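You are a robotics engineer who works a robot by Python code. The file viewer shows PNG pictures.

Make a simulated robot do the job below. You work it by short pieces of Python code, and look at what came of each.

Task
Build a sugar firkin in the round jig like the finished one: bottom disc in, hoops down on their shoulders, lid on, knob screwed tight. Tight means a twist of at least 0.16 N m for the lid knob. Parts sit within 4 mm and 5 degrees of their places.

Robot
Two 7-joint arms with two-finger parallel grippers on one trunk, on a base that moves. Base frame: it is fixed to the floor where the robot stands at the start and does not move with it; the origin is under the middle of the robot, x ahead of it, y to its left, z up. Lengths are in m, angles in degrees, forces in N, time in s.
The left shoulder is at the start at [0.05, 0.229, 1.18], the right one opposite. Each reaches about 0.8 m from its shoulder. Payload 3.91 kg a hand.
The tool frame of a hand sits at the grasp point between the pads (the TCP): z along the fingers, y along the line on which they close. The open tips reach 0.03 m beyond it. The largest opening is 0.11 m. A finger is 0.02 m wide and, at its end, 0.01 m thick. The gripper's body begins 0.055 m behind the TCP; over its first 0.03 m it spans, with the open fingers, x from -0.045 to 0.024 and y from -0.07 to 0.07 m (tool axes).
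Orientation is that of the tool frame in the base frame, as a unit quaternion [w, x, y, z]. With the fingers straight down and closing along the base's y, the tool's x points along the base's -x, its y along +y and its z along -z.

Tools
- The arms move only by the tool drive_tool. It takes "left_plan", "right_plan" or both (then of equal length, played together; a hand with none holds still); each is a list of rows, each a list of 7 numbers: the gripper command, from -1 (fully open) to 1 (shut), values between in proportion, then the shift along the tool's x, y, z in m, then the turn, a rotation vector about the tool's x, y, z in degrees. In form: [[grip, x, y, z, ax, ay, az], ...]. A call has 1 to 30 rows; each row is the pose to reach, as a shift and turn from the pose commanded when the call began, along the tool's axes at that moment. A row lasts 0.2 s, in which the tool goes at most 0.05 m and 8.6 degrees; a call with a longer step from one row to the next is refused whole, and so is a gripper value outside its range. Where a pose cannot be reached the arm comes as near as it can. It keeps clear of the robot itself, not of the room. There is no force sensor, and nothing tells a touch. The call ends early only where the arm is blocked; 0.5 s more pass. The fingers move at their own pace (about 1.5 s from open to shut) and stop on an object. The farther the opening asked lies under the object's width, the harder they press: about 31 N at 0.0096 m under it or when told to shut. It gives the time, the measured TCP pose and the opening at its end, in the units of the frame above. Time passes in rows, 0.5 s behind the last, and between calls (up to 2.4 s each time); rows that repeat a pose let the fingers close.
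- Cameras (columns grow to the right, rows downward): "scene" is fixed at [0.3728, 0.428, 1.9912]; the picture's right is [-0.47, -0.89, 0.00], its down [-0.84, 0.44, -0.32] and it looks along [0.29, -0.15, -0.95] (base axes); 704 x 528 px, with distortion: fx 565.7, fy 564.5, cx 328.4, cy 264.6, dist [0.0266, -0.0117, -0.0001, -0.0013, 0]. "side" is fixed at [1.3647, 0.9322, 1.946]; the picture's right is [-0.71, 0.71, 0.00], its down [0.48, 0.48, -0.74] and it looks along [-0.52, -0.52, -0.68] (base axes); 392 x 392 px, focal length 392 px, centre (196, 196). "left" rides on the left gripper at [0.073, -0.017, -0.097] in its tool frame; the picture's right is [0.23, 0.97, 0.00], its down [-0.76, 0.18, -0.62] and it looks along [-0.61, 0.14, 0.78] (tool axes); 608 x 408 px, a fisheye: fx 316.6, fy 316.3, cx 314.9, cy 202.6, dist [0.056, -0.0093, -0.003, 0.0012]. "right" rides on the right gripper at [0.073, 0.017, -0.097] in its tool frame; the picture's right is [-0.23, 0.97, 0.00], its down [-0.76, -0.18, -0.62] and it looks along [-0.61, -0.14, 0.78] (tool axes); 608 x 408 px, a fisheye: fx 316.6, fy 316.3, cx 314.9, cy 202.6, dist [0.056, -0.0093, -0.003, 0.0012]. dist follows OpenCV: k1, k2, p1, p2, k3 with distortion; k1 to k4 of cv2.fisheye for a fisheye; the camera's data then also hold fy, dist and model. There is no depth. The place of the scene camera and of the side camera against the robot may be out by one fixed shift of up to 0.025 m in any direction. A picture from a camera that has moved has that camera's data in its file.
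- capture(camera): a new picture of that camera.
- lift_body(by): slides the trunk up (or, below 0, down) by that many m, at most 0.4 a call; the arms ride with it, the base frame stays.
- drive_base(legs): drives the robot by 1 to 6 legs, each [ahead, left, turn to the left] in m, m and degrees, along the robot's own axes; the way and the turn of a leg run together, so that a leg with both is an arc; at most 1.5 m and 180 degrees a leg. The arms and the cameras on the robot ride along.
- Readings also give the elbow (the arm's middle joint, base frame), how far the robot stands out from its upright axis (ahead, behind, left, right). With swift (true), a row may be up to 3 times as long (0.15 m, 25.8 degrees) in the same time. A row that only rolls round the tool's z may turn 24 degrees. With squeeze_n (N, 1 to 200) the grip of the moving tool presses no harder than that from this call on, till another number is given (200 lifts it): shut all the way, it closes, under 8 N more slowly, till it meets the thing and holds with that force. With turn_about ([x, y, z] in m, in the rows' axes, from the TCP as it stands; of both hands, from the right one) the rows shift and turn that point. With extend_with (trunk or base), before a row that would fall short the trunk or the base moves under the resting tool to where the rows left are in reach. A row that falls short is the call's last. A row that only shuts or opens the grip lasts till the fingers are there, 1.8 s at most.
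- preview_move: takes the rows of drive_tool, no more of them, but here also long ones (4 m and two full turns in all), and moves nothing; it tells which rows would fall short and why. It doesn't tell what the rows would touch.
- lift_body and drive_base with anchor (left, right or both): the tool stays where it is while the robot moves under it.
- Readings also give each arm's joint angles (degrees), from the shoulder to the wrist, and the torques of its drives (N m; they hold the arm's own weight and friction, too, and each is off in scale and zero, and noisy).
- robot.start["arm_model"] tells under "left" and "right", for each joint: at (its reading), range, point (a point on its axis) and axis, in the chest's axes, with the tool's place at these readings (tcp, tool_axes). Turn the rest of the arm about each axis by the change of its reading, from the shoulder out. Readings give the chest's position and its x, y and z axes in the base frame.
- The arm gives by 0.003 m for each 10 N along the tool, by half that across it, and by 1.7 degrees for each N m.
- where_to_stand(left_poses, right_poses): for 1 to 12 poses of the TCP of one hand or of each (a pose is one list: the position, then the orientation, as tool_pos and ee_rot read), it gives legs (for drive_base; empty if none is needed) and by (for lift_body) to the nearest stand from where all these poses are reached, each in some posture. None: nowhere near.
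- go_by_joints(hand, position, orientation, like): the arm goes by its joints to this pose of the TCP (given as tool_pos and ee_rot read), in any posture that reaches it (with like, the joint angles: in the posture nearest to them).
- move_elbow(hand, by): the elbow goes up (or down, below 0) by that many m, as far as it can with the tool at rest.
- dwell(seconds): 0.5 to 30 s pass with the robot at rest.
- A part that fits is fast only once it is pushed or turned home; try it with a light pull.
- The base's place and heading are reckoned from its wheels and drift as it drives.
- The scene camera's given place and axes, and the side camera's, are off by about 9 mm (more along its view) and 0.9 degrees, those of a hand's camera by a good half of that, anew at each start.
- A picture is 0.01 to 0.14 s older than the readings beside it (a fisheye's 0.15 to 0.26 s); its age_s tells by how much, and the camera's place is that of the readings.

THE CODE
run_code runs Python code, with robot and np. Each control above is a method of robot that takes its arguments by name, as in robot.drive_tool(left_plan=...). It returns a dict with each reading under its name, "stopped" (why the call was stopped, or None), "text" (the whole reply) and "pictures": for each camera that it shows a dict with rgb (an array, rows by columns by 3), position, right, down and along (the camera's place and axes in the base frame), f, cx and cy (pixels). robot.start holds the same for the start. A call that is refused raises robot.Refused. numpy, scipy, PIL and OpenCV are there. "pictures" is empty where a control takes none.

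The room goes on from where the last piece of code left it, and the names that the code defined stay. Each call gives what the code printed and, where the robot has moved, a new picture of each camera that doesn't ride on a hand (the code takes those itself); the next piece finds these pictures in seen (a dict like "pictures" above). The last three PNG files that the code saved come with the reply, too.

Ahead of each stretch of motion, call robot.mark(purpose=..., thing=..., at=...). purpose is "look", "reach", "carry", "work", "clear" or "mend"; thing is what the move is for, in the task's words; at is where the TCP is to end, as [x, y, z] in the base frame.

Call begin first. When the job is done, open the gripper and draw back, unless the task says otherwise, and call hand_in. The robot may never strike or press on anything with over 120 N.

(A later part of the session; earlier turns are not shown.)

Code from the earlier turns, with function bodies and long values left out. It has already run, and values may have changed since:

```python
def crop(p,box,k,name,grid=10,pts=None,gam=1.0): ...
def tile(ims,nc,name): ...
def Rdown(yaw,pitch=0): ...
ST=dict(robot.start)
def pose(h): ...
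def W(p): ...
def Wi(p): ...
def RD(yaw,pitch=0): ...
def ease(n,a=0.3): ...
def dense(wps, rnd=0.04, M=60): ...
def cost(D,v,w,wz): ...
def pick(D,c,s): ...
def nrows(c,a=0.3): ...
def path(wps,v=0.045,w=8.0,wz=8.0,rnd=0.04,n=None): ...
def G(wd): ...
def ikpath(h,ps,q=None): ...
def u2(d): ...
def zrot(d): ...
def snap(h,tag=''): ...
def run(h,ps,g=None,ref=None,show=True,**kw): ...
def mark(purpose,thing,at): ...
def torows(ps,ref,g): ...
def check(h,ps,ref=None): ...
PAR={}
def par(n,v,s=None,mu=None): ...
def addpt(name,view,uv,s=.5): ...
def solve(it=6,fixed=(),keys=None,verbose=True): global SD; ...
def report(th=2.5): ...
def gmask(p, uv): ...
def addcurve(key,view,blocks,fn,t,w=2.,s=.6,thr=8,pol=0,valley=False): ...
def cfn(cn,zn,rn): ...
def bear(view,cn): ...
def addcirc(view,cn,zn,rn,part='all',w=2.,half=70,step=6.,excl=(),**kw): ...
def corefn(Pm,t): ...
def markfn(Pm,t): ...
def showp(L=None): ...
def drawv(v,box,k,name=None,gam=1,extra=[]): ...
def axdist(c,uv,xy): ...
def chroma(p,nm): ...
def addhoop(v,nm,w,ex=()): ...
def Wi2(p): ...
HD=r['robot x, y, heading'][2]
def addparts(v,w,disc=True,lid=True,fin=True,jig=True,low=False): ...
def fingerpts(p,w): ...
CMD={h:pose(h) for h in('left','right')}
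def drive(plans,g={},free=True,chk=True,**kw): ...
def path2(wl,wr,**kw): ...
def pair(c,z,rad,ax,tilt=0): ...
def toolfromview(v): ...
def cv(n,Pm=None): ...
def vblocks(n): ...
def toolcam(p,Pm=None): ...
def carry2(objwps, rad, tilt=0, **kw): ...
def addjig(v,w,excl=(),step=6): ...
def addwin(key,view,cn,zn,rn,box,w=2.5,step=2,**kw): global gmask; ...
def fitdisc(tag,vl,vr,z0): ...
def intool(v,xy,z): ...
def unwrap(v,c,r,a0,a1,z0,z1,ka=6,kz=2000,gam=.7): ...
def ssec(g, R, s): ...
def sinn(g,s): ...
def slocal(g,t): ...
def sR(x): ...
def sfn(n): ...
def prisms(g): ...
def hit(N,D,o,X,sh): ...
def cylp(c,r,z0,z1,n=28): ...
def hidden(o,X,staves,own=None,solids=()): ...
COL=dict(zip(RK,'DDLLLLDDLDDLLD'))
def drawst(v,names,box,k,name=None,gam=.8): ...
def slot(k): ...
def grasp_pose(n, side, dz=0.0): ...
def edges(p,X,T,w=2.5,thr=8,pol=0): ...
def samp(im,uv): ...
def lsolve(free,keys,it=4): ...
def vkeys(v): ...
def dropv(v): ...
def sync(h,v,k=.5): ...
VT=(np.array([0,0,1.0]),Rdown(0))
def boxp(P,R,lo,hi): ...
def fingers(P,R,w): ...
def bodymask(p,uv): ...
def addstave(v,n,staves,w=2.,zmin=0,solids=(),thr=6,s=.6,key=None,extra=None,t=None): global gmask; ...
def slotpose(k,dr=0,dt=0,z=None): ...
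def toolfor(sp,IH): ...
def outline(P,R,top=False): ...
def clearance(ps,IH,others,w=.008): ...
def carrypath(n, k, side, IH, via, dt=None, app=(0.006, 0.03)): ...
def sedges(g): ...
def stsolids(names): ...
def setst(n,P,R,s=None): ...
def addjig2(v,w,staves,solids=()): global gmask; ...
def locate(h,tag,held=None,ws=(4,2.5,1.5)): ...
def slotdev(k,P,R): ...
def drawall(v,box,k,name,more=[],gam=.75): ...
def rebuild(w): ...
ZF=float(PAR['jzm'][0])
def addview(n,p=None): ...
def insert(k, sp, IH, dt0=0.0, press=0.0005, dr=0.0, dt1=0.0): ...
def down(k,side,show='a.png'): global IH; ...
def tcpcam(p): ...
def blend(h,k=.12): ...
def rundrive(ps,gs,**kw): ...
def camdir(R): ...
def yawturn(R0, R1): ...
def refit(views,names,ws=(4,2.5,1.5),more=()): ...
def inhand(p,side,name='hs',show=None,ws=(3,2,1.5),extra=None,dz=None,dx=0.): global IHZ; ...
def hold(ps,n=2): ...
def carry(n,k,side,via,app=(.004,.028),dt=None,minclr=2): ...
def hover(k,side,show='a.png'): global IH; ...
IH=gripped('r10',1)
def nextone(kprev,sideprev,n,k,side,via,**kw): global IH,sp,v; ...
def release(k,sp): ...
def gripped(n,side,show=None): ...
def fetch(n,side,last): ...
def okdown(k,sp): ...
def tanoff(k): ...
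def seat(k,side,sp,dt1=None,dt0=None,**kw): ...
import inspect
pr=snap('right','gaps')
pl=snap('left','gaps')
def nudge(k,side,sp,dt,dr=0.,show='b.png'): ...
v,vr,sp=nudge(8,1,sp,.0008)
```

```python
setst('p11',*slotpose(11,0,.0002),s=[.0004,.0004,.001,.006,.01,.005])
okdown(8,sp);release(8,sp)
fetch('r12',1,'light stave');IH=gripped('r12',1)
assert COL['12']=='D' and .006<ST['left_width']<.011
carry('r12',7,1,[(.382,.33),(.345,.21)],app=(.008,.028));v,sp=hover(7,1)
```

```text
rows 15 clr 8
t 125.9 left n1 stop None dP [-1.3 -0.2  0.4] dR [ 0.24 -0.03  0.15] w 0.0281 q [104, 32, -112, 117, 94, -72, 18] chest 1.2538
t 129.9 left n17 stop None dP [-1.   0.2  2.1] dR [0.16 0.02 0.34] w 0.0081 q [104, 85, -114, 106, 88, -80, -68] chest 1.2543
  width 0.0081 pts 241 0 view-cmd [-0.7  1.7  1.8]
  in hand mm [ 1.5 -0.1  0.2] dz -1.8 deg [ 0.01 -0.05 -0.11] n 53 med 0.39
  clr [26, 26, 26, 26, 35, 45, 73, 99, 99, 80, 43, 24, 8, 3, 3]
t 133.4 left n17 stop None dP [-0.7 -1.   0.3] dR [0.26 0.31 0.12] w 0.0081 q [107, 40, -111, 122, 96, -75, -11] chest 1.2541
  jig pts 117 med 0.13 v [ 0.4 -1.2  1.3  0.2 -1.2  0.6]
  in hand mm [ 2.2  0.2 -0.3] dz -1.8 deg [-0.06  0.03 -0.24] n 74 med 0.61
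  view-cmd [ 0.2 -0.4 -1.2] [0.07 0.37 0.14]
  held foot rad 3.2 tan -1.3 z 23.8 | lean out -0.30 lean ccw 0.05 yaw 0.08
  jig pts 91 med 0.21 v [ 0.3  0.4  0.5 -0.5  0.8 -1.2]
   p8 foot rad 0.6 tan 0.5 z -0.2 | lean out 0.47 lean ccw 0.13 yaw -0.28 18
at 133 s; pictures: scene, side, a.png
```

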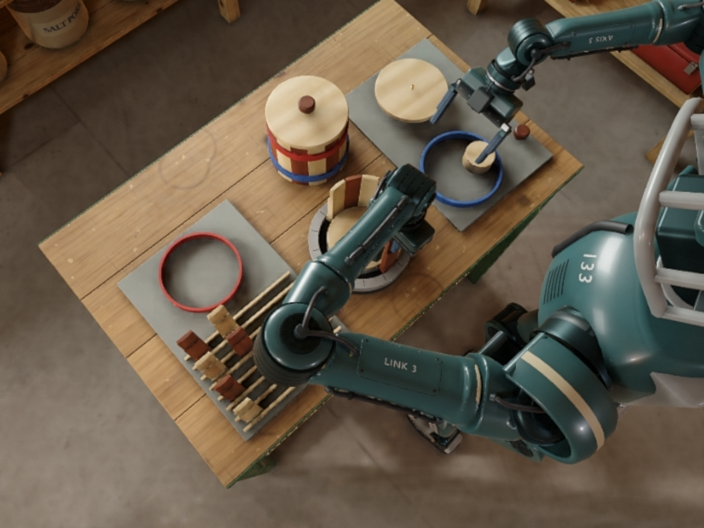

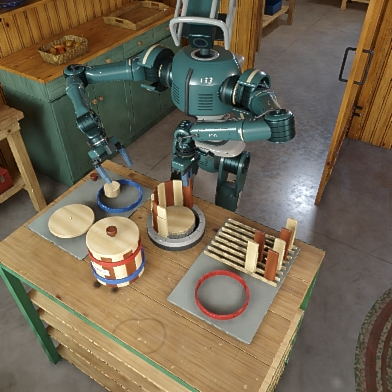

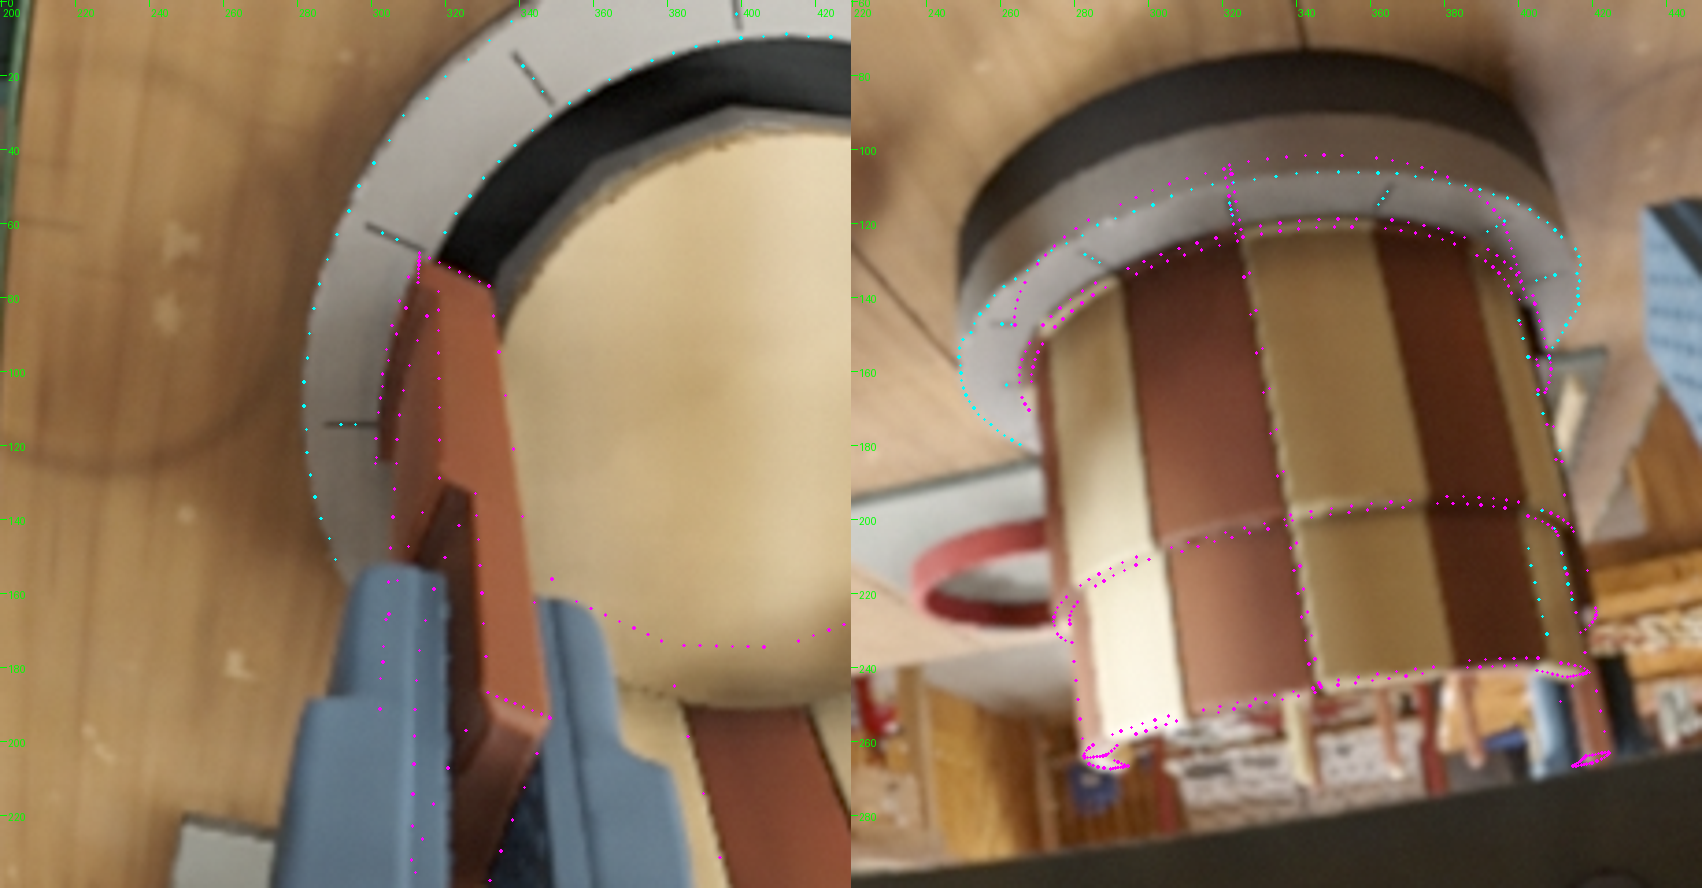

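```python
mark('carry','dark stave',toolfor(slotpose(7),IH)[0])
v,sp=seat(7,1,sp,dt0=-.0005,dt1=.0012,show='b.png')
Pg,Rg=grasp_pose('r22',-1);print(Wi(Pg),camdir(Rg)-HD,yawturn(CMD['left'][1],Rg),camdir(CMD['left'][1])-HD)
for k in range(1,7): print(k,slot(k),camdir(Rdown(slot(k)-90))-HD)
```

```text
t 135.5 left n9 stop None dP [-0.6 -0.3  1. ] dR [-0.17 -0.29  0.08] w 0.0081 q [104, 39, -112, 122, 92, -73, -10] chest 1.2541
  dtq [-0.87 -0.36  0.31  0.01 -0.18  0.16  0.12]
  jig pts 117 med 0.2 v [ 0.3 -0.2  0.7 -0.5 -2.1  1.5]
  in hand mm [ 1.4  0.1 -0.1] dz -1.8 deg [-0.12  0.07  0.02] n 40 med 0.42
  down foot rad 0.2 tan 0.6 z -0.1 | lean out 0.21 lean ccw 0.05 yaw 0.01
  view-cmd [-0.9  0.4  0.4]
  jig pts 92 med 0.23 v [0.  0.  0.1 0.7 0.6 0.4]
[0.4317 0.4526 1.0134] -89.39696847828182 180.73087975558008 89.87215176613813
1 39.166434915667566 115.56643491566757
2 64.88072062995329 141.2807206299533
3 90.595006344239 -193.004993655761
4 116.3092920585247 -167.2907079414753
5 142.02357777281043 -141.57642222718957
6 167.73786348709615 -115.86213651290385
at 136 s; pictures: scene, side, b.png
```

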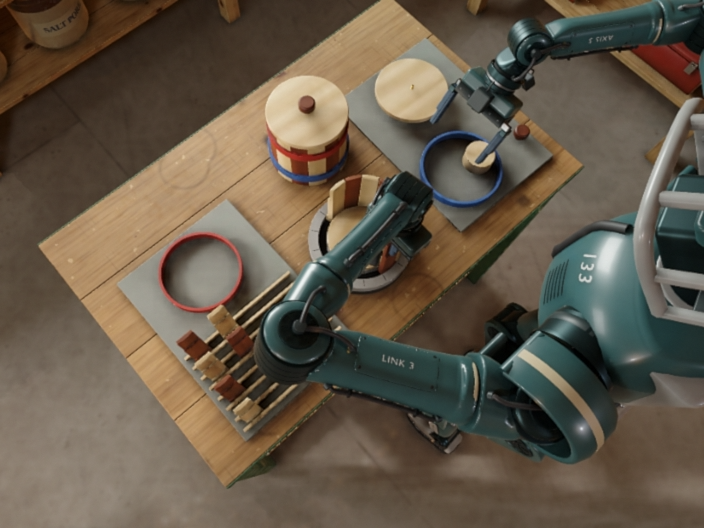

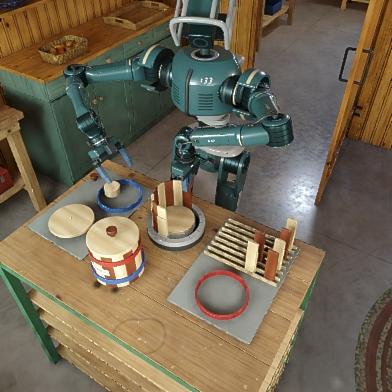

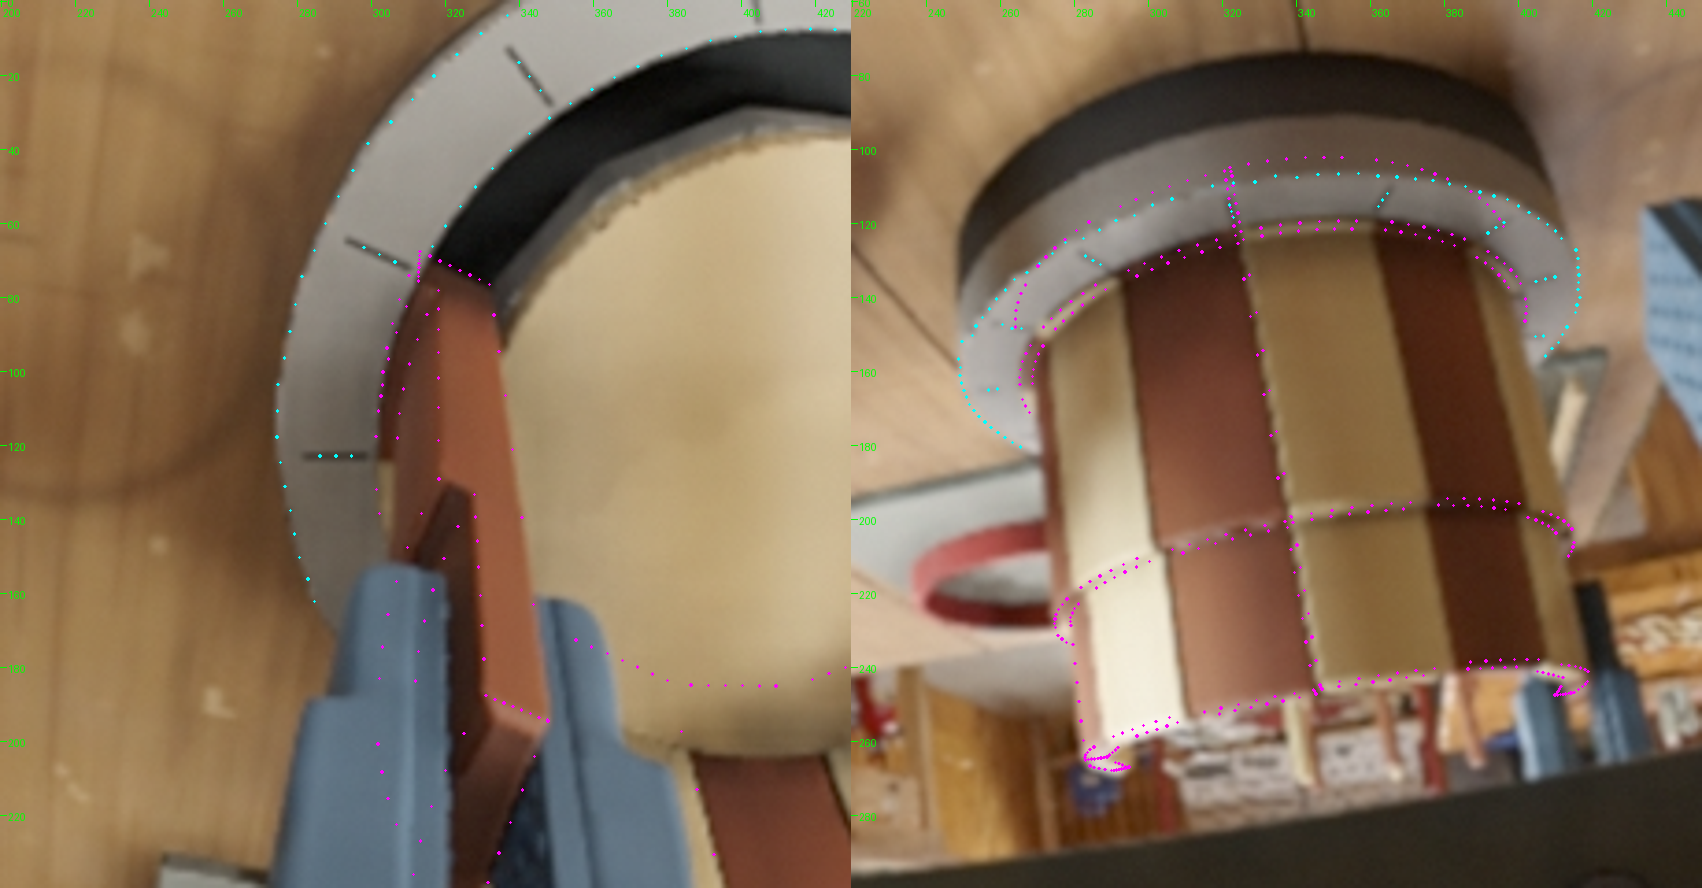

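```python
src=inspect.getsource(carrypath).replace("ph1<150","ph1<30");exec(src)
okdown(7,sp);release(7,sp)
fetch('r03',1,'dark stave');IH=gripped('r03',1)
assert COL['03']=='L' and .006<ST['left_width']<.011
carry('r03',6,1,[(.332,.44)],app=(.006,.028));v,sp=hover(6,1)
```

```text
rows 16 clr 9
t 136.3 left n1 stop None dP [-0.6 -0.3  0.9] dR [-0.19 -0.13  0.08] w 0.028 q [104, 39, -112, 122, 92, -73, -10] chest 1.2541
t 140.5 left n18 stop None dP [-1.5 -0.7  1.5] dR [ 0.2  -0.3   0.18] w 0.0081 q [110, 99, -116, 106, 85, -85, -81] chest 1.2513
  width 0.0081 pts 187 0 view-cmd [-1.  -0.6  2.1]
  in hand mm [ 0.6  0.9 -0.2] dz -2.1 deg [-0.03  0.39 -0.15] n 72 med 0.55
  clr [25, 25, 25, 25, 33, 41, 67, 80, 93, 99, 76, 42, 24, 8, 3, 3]
t 144.2 left n18 stop None dP [-1.2  1.3  1.9] dR [-0.14 -0.28  0.22] w 0.0081 q [108, 46, -111, 122, 96, -77, -42] chest 1.2526
  jig pts 97 med 0.15 v [-0.1 -0.4  1.5 -0.3 -1.6  0.7]
  in hand mm [ 0.6  0.5 -0.1] dz -2.1 deg [ 0.06  0.26 -0.24] n 76 med 0.46
  view-cmd [-0.8 -0.1  0.5] [-0.12 -0.2   0.29]
  held foot rad 3.3 tan -1.6 z 26.3 | lean out 0.12 lean ccw -0.18 yaw 0.41
  jig pts 91 med 0.26 v [0.2 0.1 0.3 0.5 0.8 0. ]
   p7 foot rad 0.4 tan 0.6 z -0.0 | lean out -0.05 lean ccw -0.05 yaw -0.02 9
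at 144 s; pictures: scene, side, a.png
```

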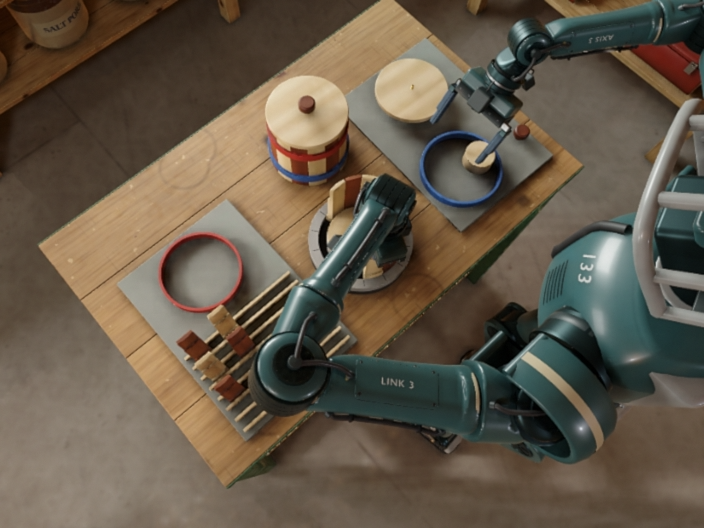

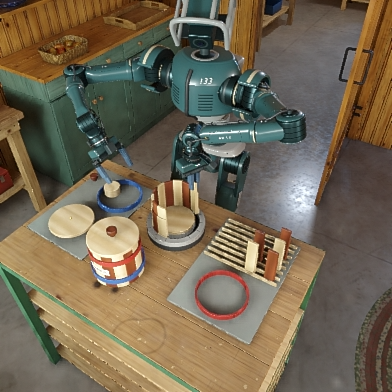

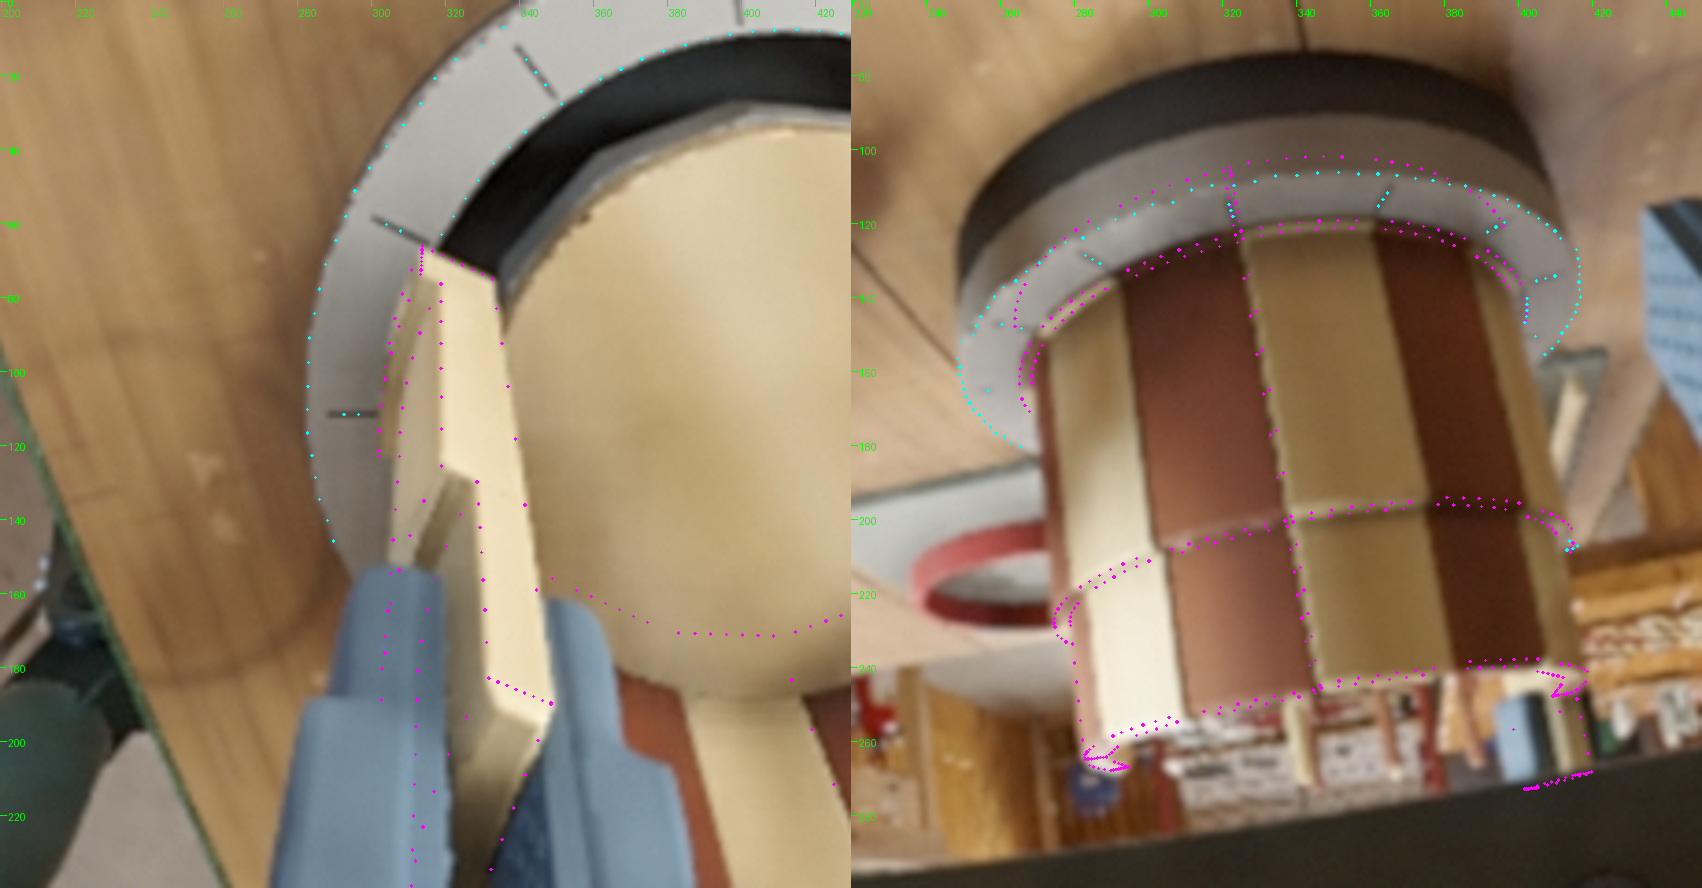

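```python
def nextone(kprev,sideprev,n,k,side,via,dts=(-.0005,.0012),**kw):
    global sp,IH,v
    v,sp=seat(kprev,sideprev,sp,dt0=sideprev*dts[0],dt1=sideprev*dts[1],show='b.png');okdown(kprev,sp);release(kprev,sp)
    fetch(n,side,'dark stave' if kprev%2 else 'light stave');IH=gripped(n,side)
    assert COL[n[1:]]==('D' if k%2 else 'L') and .006<ST['left_width']<.011
    carry(n,k,side,via,**kw);v,sp=hover(k,side)
def okdown(k,sp):
    P0_,R0=slotpose(k);d=R0.T@(sp[0]-P0_)*1e3
    assert abs(d[0])<1.6 and abs(d[1])<1.8 and -2<d[2]<3,d
nextone(6,1,'r13',5,1,[(.382,.44)],app=(.006,.028))
```

```text
t 146.4 left n10 stop None dP [0.4 0.8 0.8] dR [-0.16 -0.28  0.07] w 0.0081 q [105, 44, -114, 121, 92, -73, -41] chest 1.257
  dtq [ 0.41  0.5  -0.3   0.64 -0.03  0.12 -0.01]
  jig pts 96 med 0.15 v [ 0.4 -0.2  1.  -0.2 -1.6  2.1]
  in hand mm [-0.3  0.1  0.1] dz -2.1 deg [-0.02  0.16  0.04] n 42 med 0.41
  down foot rad -0.9 tan 1.1 z -0.3 | lean out -0.10 lean ccw 0.10 yaw -0.18
  view-cmd [ 0.6 -0.1  0.8]
  jig pts 92 med 0.24 v [ 0.2  0.  -0.1  0.4  0.6  0.1]
  rows 16 clr 9
t 147.2 left n1 stop None dP [0.4 0.7 0.7] dR [-0.16 -0.28  0.07] w 0.0279 q [105, 44, -114, 121, 92, -73, -41] chest 1.257
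t 151.4 left n18 stop None dP [ 1.3 -1.2  2.4] dR [ 0.09 -0.07 -0.4 ] w 0.0081 q [104, 88, -113, 96, 89, -81, -82] chest 1.2542
  width 0.0081 pts 162 0 view-cmd [1.5 0.2 1.9]
  in hand mm [ 0.9 -0.  -0.3] dz -1.9 deg [-0.13  0.04 -0.27] n 69 med 0.41
  clr [26, 26, 26, 26, 34, 30, 30, 44, 72, 71, 41, 25, 9, 3, 3]
t 154.9 left n17 stop None dP [0.6 1.  1.2] dR [ 0.07  0.28 -0.45] w 0.0081 q [104, 50, -106, 118, 95, -81, -75] chest 1.2501
  jig pts 74 med 0.21 v [-0.5  0.   1.5 -0.6 -0.6 -0.5]
  in hand mm [ 0.8 -0.1 -0.2] dz -1.9 deg [-0.07  0.04 -0.3 ] n 77 med 0.55
  view-cmd [-0.2  0.3  0.4] [ 0.1   0.28 -0.24]
  held foot rad 3.8 tan -2.0 z 26.1 | lean out -0.32 lean ccw -0.14 yaw -0.23
  jig pts 95 med 0.29 v [-0.1 -0.   0.3  0.8  0.9  0.2]
   p6 foot rad -0.9 tan 1.1 z 0.0 | lean out 0.00 lean ccw -0.00 yaw -0.18 0
at 155 s; pictures: scene, side, b.png, a.png
```

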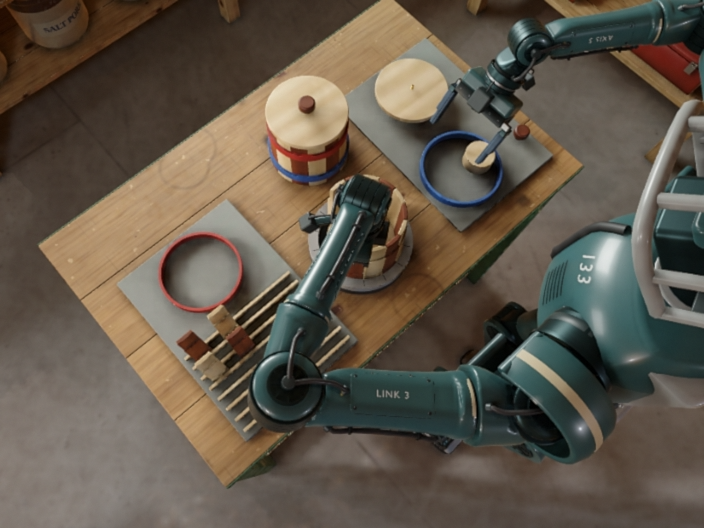

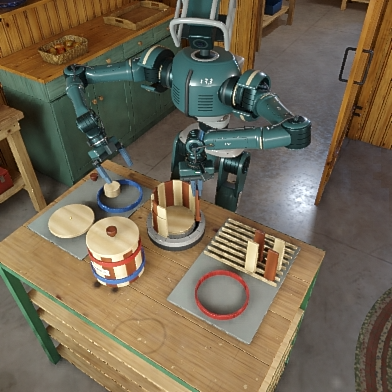

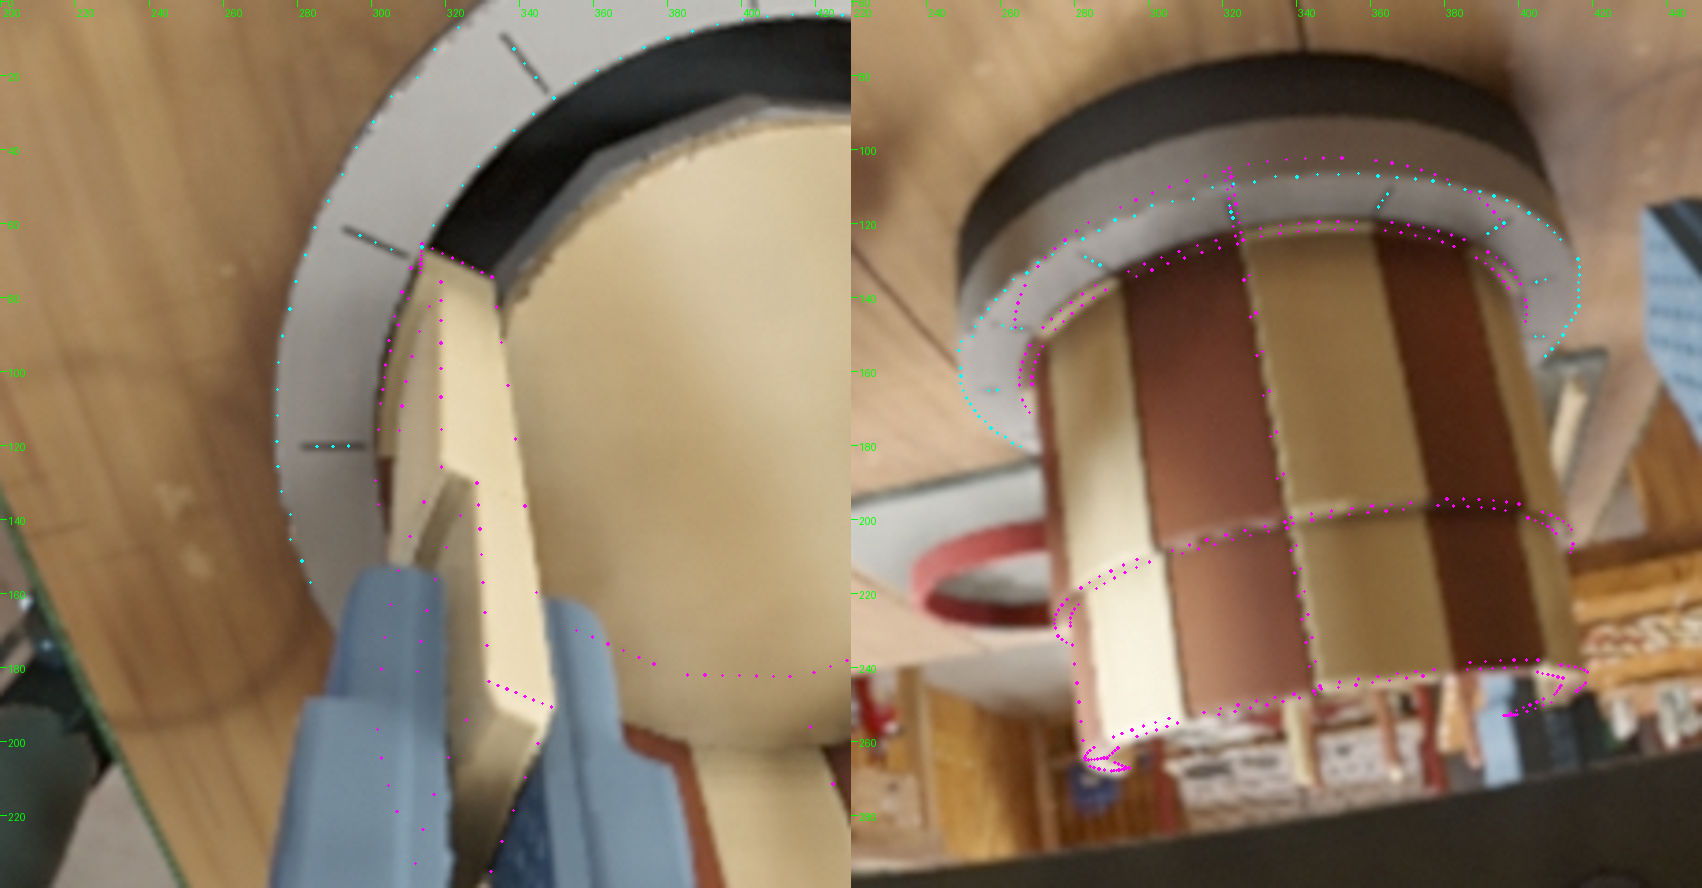

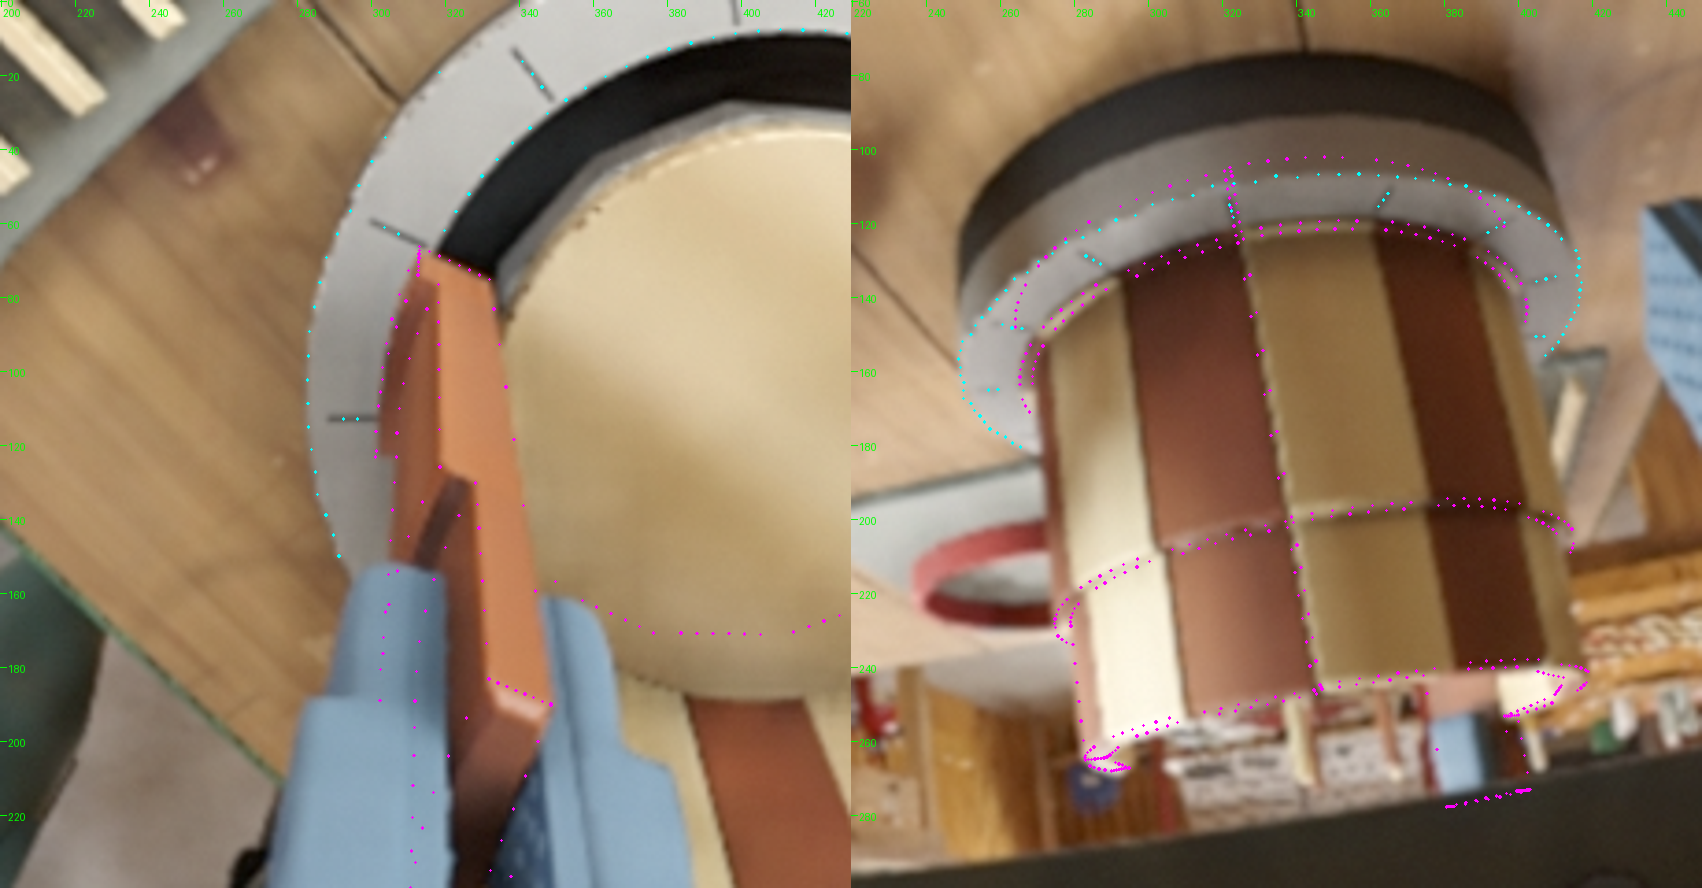

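```python
nextone(5,1,'r32',4,1,[(.487,.39)],app=(.006,.028))
```

```text
t 157.0 left n10 stop None dP [1.2 0.4 1.4] dR [ 0.28 -0.02  0.05] w 0.0081 q [100, 49, -108, 118, 91, -78, -73] chest 1.2501
  dtq [ 0.16 -0.68  0.34  0.52 -0.22  0.34  0.03]
  jig pts 75 med 0.19 v [ 0.1  0.2  1.1 -0.3 -0.4  0.9]
  in hand mm [-0.1 -0.1 -0. ] dz -1.9 deg [-0.06  0.08  0.02] n 40 med 0.36
  down foot rad -0.7 tan -0.3 z -0.6 | lean out -0.01 lean ccw 0.62 yaw 0.10
  view-cmd [ 0.7 -0.1  0.4]
  jig pts 93 med 0.27 v [-0.1 -0.1  0.1  0.7  0.7  0.5]
  rows 14 clr 6
t 157.8 left n1 stop None dP [1.  0.5 1.5] dR [ 0.12 -0.48 -0.06] w 0.028 q [100, 49, -108, 118, 90, -78, -73] chest 1.2501
t 161.7 left n16 stop None dP [-0.4  0.4  2.1] dR [-0.05 -0.25  0.02] w 0.0081 q [98, 66, -110, 82, 95, -78, -75] chest 1.2506
  width 0.0081 pts 103 0 view-cmd [1.1 1.4 2.6]
  in hand mm [ 1.3 -0.6  0.1] dz -2.6 deg [-0.1  -0.14 -0.2 ] n 77 med 0.45
  clr [25, 25, 25, 25, 33, 40, 52, 70, 91, 76, 55, 38, 24, 8, 2, 2]
t 165.5 left n18 stop None dP [ 1.5 -0.9  2. ] dR [ 0.05 -0.34 -0.05] w 0.008 q [102, 49, -106, 111, 95, -81, -107] chest 1.2544
  jig pts 64 med 0.22 v [ 0.1 -0.2  2.3 -1.  -1.1  0.3]
  in hand mm [1.5 0.  0.2] dz -2.6 deg [-0.    0.09 -0.19] n 78 med 0.51
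  view-cmd [-0.4 -1.1 -0.4] [ 0.1  -0.28  0.07]
  held foot rad 0.8 tan -2.0 z 25.3 | lean out 0.27 lean ccw 0.34 yaw 0.16
  jig pts 91 med 0.29 v [-0.1  0.  -0.1  0.4  0.9  0.1]
   p5 foot rad -0.7 tan -0.3 z 0.0 | lean out 0.00 lean ccw -0.00 yaw 0.10 0
at 166 s; pictures: scene, side, b.png, a.png
```

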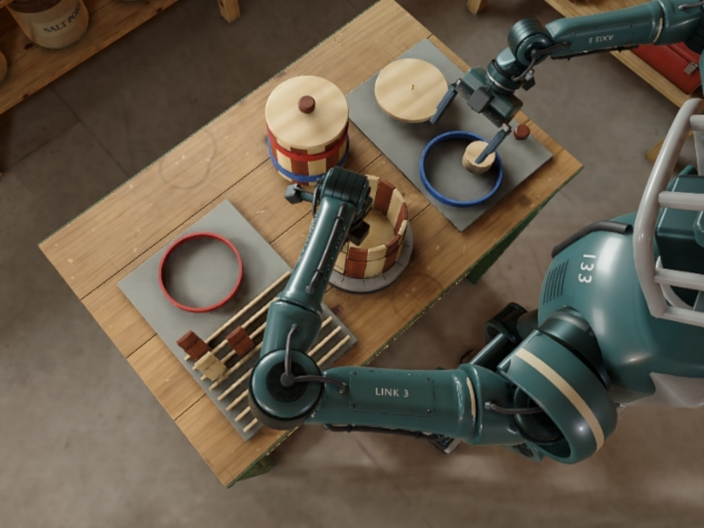

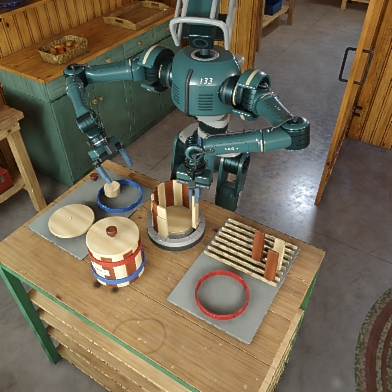

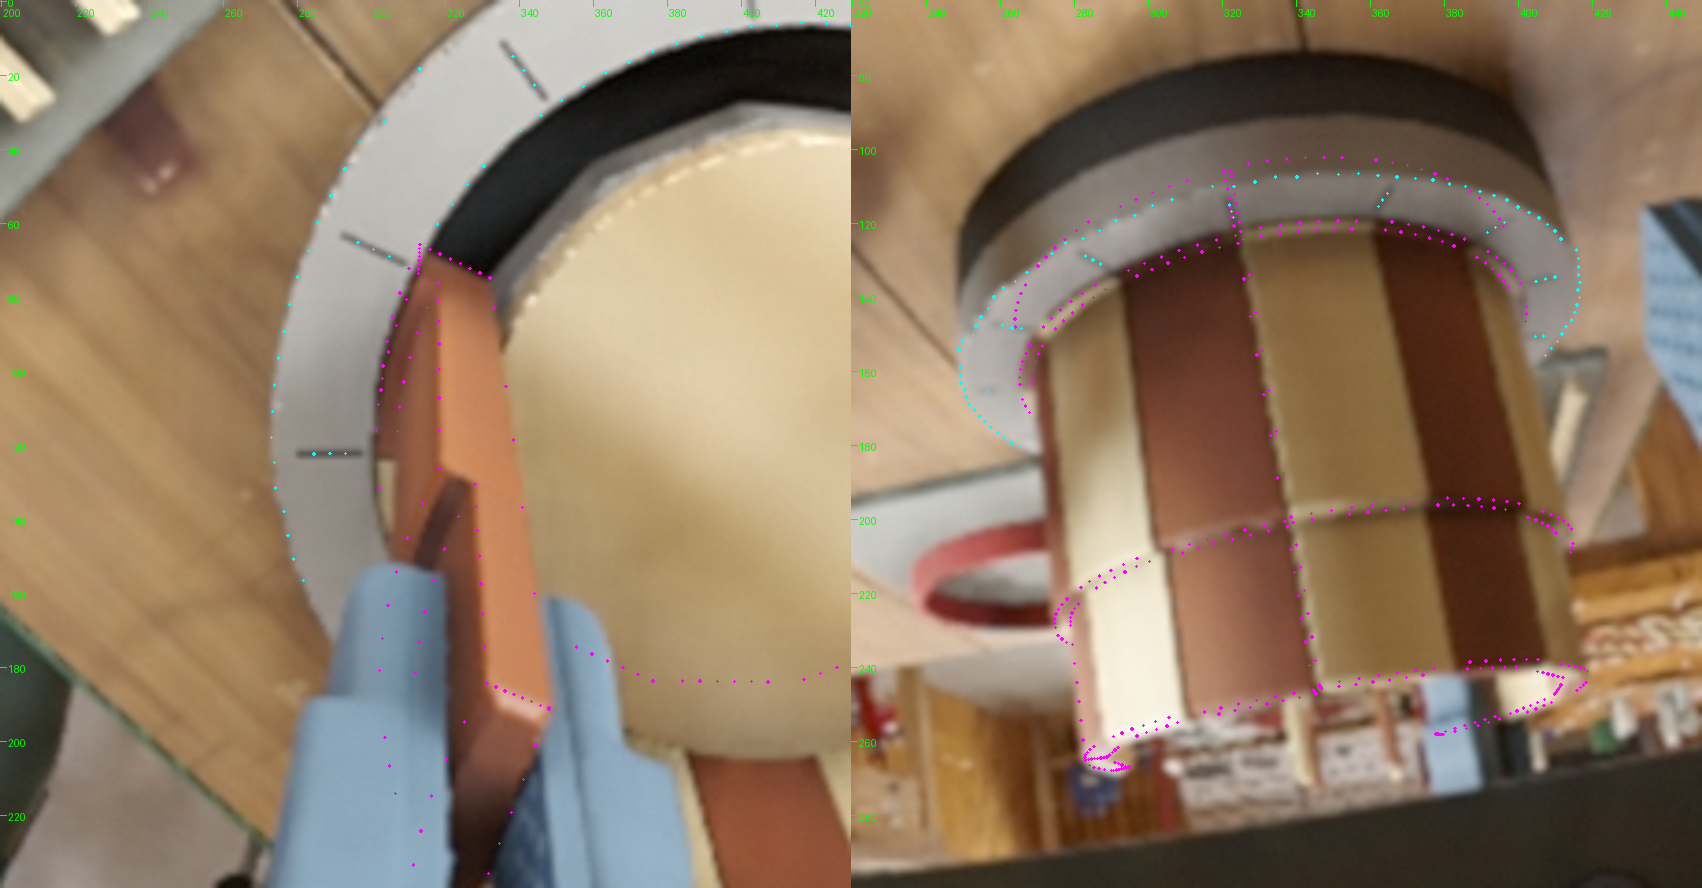

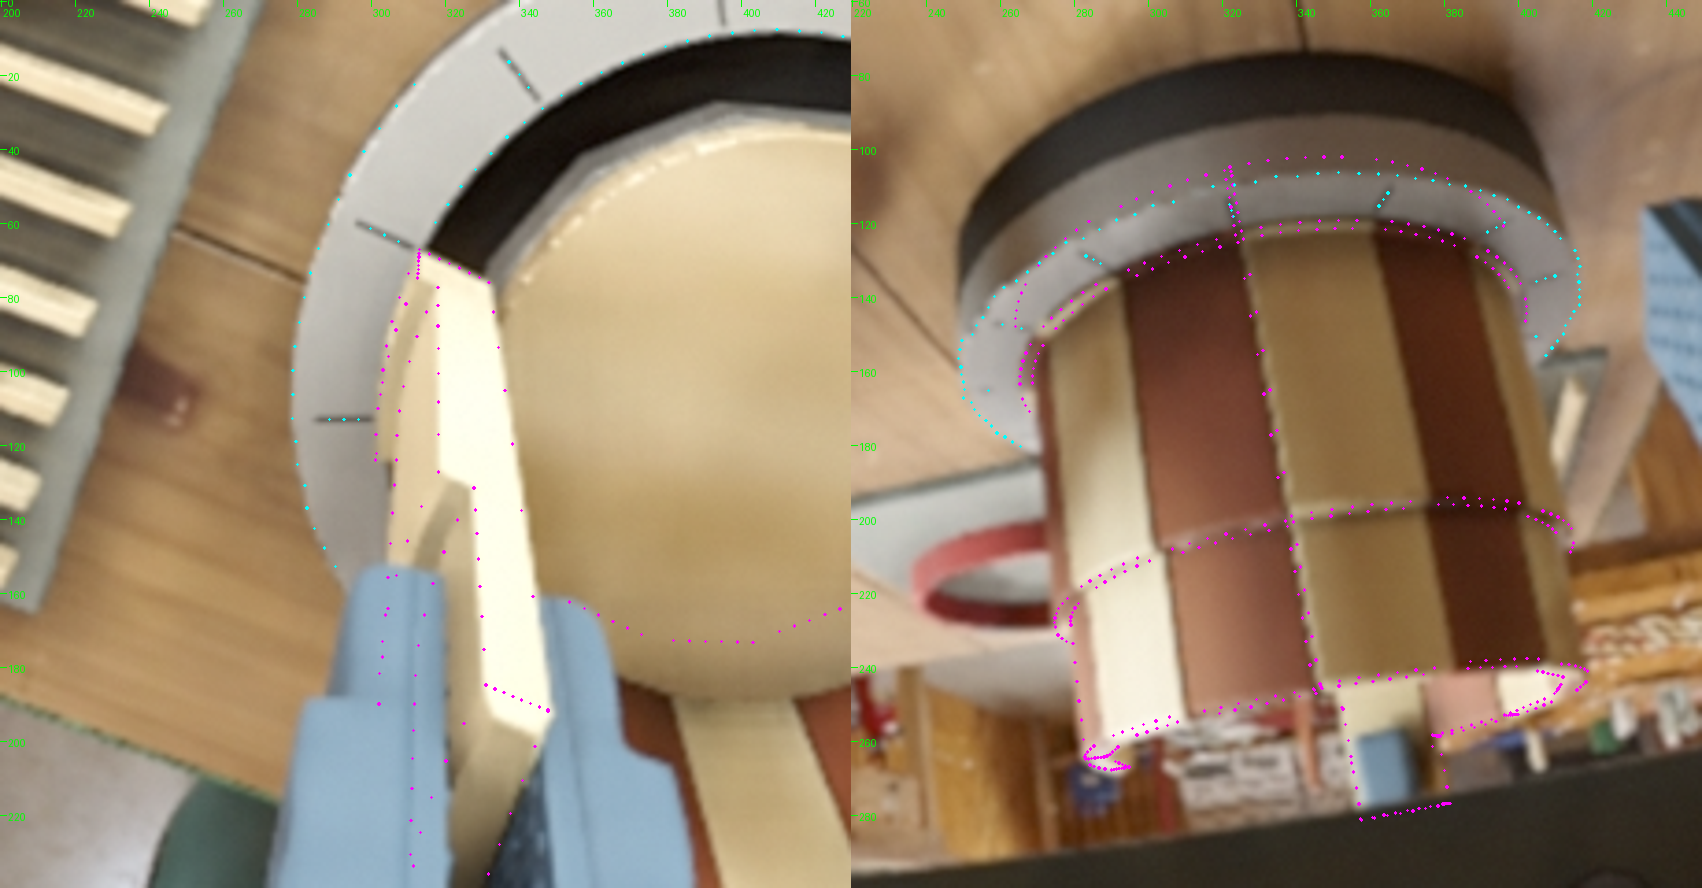

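```python
am=robot.start['arm_model']['left']
print(am.keys() if isinstance(am,dict) else type(am))
try:
    print([j['range'] for j in am['joints']])
except Exception as e: print(am)
for side in (1,-1):
    for k in (3,2,1):
        P,_=slotpose(k);P=P+[0,0,.148]+.004*u2(slot(k));R=Rdown(slot(k)+90*side)
        dy=(camdir(R)-camdir(CMD['left'][1])+180)%360-180
        for d in (dy,dy+360):
            if abs(d)>300: continue
            ps=path([CMD['left'],(P,R,zrot(d))])
            print(side,k,round(d),ikpath('left',ps)[-1].round(0))
```

```text
dict_keys(['at', 'range', 'point', 'axis', 'slides', 'tcp', 'tool_axes'])
{'at': [-29.1, 132.61, 44.54, 91.6, 126.62, -95.04, 29.81], 'range': [[-66.0, 170.0], [-23.0, 147.0], [-147.0, 147.0], [2.0, 144.0], [-164.0, 164.0], [-115.0, 115.0], [-172.0, 172.0]], 'point': [[0.05, 0.1646, 0.0], [0.05, 0.229, 0.0], [0.0806, 0.2974, 0.055], [0.1696, 0.4476, 0.1855], [0.2596, 0.4145, 0.2058], [0.4359, 0.3135, 0.2237], [0.4359, 0.3135, 0.1687]], 'axis': [[0.0, -1.0, 0.0], [0.8738, 0.0, -0.4863], [-0.3293, -0.7359, -0.5916], [0.3578, 0.4826, -0.7994], [-0.8643, 0.4952, -0.0878], [-0.4971, -0.8677, 0.0], [0.0, 0.0, 1.0]], 'slides': [False, False, False, False, False, False, False], 'tcp': [0.4359, 0.3135, 0.0337], 'tool_axes': [[-1.0, 0.0, 0.0], [0.0, 1.0, 0.0], [0.0, 0.0, -1.0]]}
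1 3 -26 [  98.   45. -106.  103.   93.  -78. -136.    0.]
1 2 -52 [  97.   40. -105.   95.   94.  -79. -165.    0.]
1 1 -77 [ 112.   36. -125.   99.   93.  -67. -169.   81.]
1 1 283 [ 103.   32. -115.   88.  102.  -73.  168.    0.]
-1 3 154 [ 101.   45. -110.  103.   95.  -76.   43.    0.]
-1 2 128 [ 100.   39. -109.   95.   97.  -77.   15.    0.]
-1 1 103 [  98.   33. -108.   88.   98.  -77.  -11.    0.]
at 166 s; pictures: none, as the robot has not moved
```

```python
nextone(4,1,'r22',3,1,[(.44,.39),(.49,.27)],app=(.008,.028),dts=(-.0008,.0012))
```

```text
t 167.5 left n9 stop None dP [-0.3  0.8  1.4] dR [-0.06 -0.29  0.06] w 0.008 q [99, 49, -107, 111, 92, -78, -106] chest 1.2544
  dtq [ 0.52  0.64 -0.11  0.12  0.   -0.29 -0.02]
  jig pts 61 med 0.17 v [ 0.2 -1.1  0.9  0.1 -0.1 -0.3]
  in hand mm [ 0.7 -0.1  0.2] dz -2.6 deg [-0.02  0.09  0.08] n 41 med 0.45
  down foot rad 0.2 tan -0.0 z -1.0 | lean out 0.03 lean ccw 0.30 yaw 0.21
  view-cmd [ 0.4  0.4 -0.2]
  jig pts 92 med 0.27 v [-0.  -0.1  0.4  0.7  0.7  0.4]
  rows 17 clr 9
t 168.3 left n1 stop None dP [-0.4  0.8  1.3] dR [-0.06 -0.29  0.06] w 0.028 q [99, 49, -107, 111, 92, -78, -106] chest 1.2544
t 172.8 left n19 stop None dP [0.4 1.  0.8] dR [-0.07 -0.09  0.09] w 0.0082 q [96, 76, -106, 94, 91, -79, -71] chest 1.2575
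  width 0.0082 pts 88 0 view-cmd [ 0.8  2.3 -1.8]
  in hand mm [ 0.9  0.  -0.2] dz 1.8 deg [-0.08  0.19 -0.  ] n 64 med 0.64
  clr [30, 30, 30, 30, 46, 65, 85, 99, 99, 89, 73, 60, 46, 35, 29, 24, 8, 3, 3]
t 177.1 left n21 stop None dP [0.5 1.9 1.1] dR [-0.08 -0.11  0.01] w 0.0081 q [100, 45, -105, 102, 95, -81, -137] chest 1.2557
  jig pts 51 med 0.18 v [ 2.  -0.1  1.9 -0.7  0.7  0.7]
  in hand mm [ 1.7 -0.3 -0.6] dz 1.8 deg [ 0.08  0.18 -0.26] n 73 med 0.8
  view-cmd [-0.2 -0.4 -0.2] [ 0.1  -0.02 -0.02]
  held foot rad 2.9 tan -1.1 z 25.0 | lean out -0.10 lean ccw -0.22 yaw 0.15
  jig pts 92 med 0.29 v [ 0.  -0.2  0.1  0.5  0.5  0.1]
   p4 foot rad 0.2 tan -0.0 z 0.0 | lean out 0.00 lean ccw -0.00 yaw 0.21 0
at 177 s; pictures: scene, side, b.png, a.png
```

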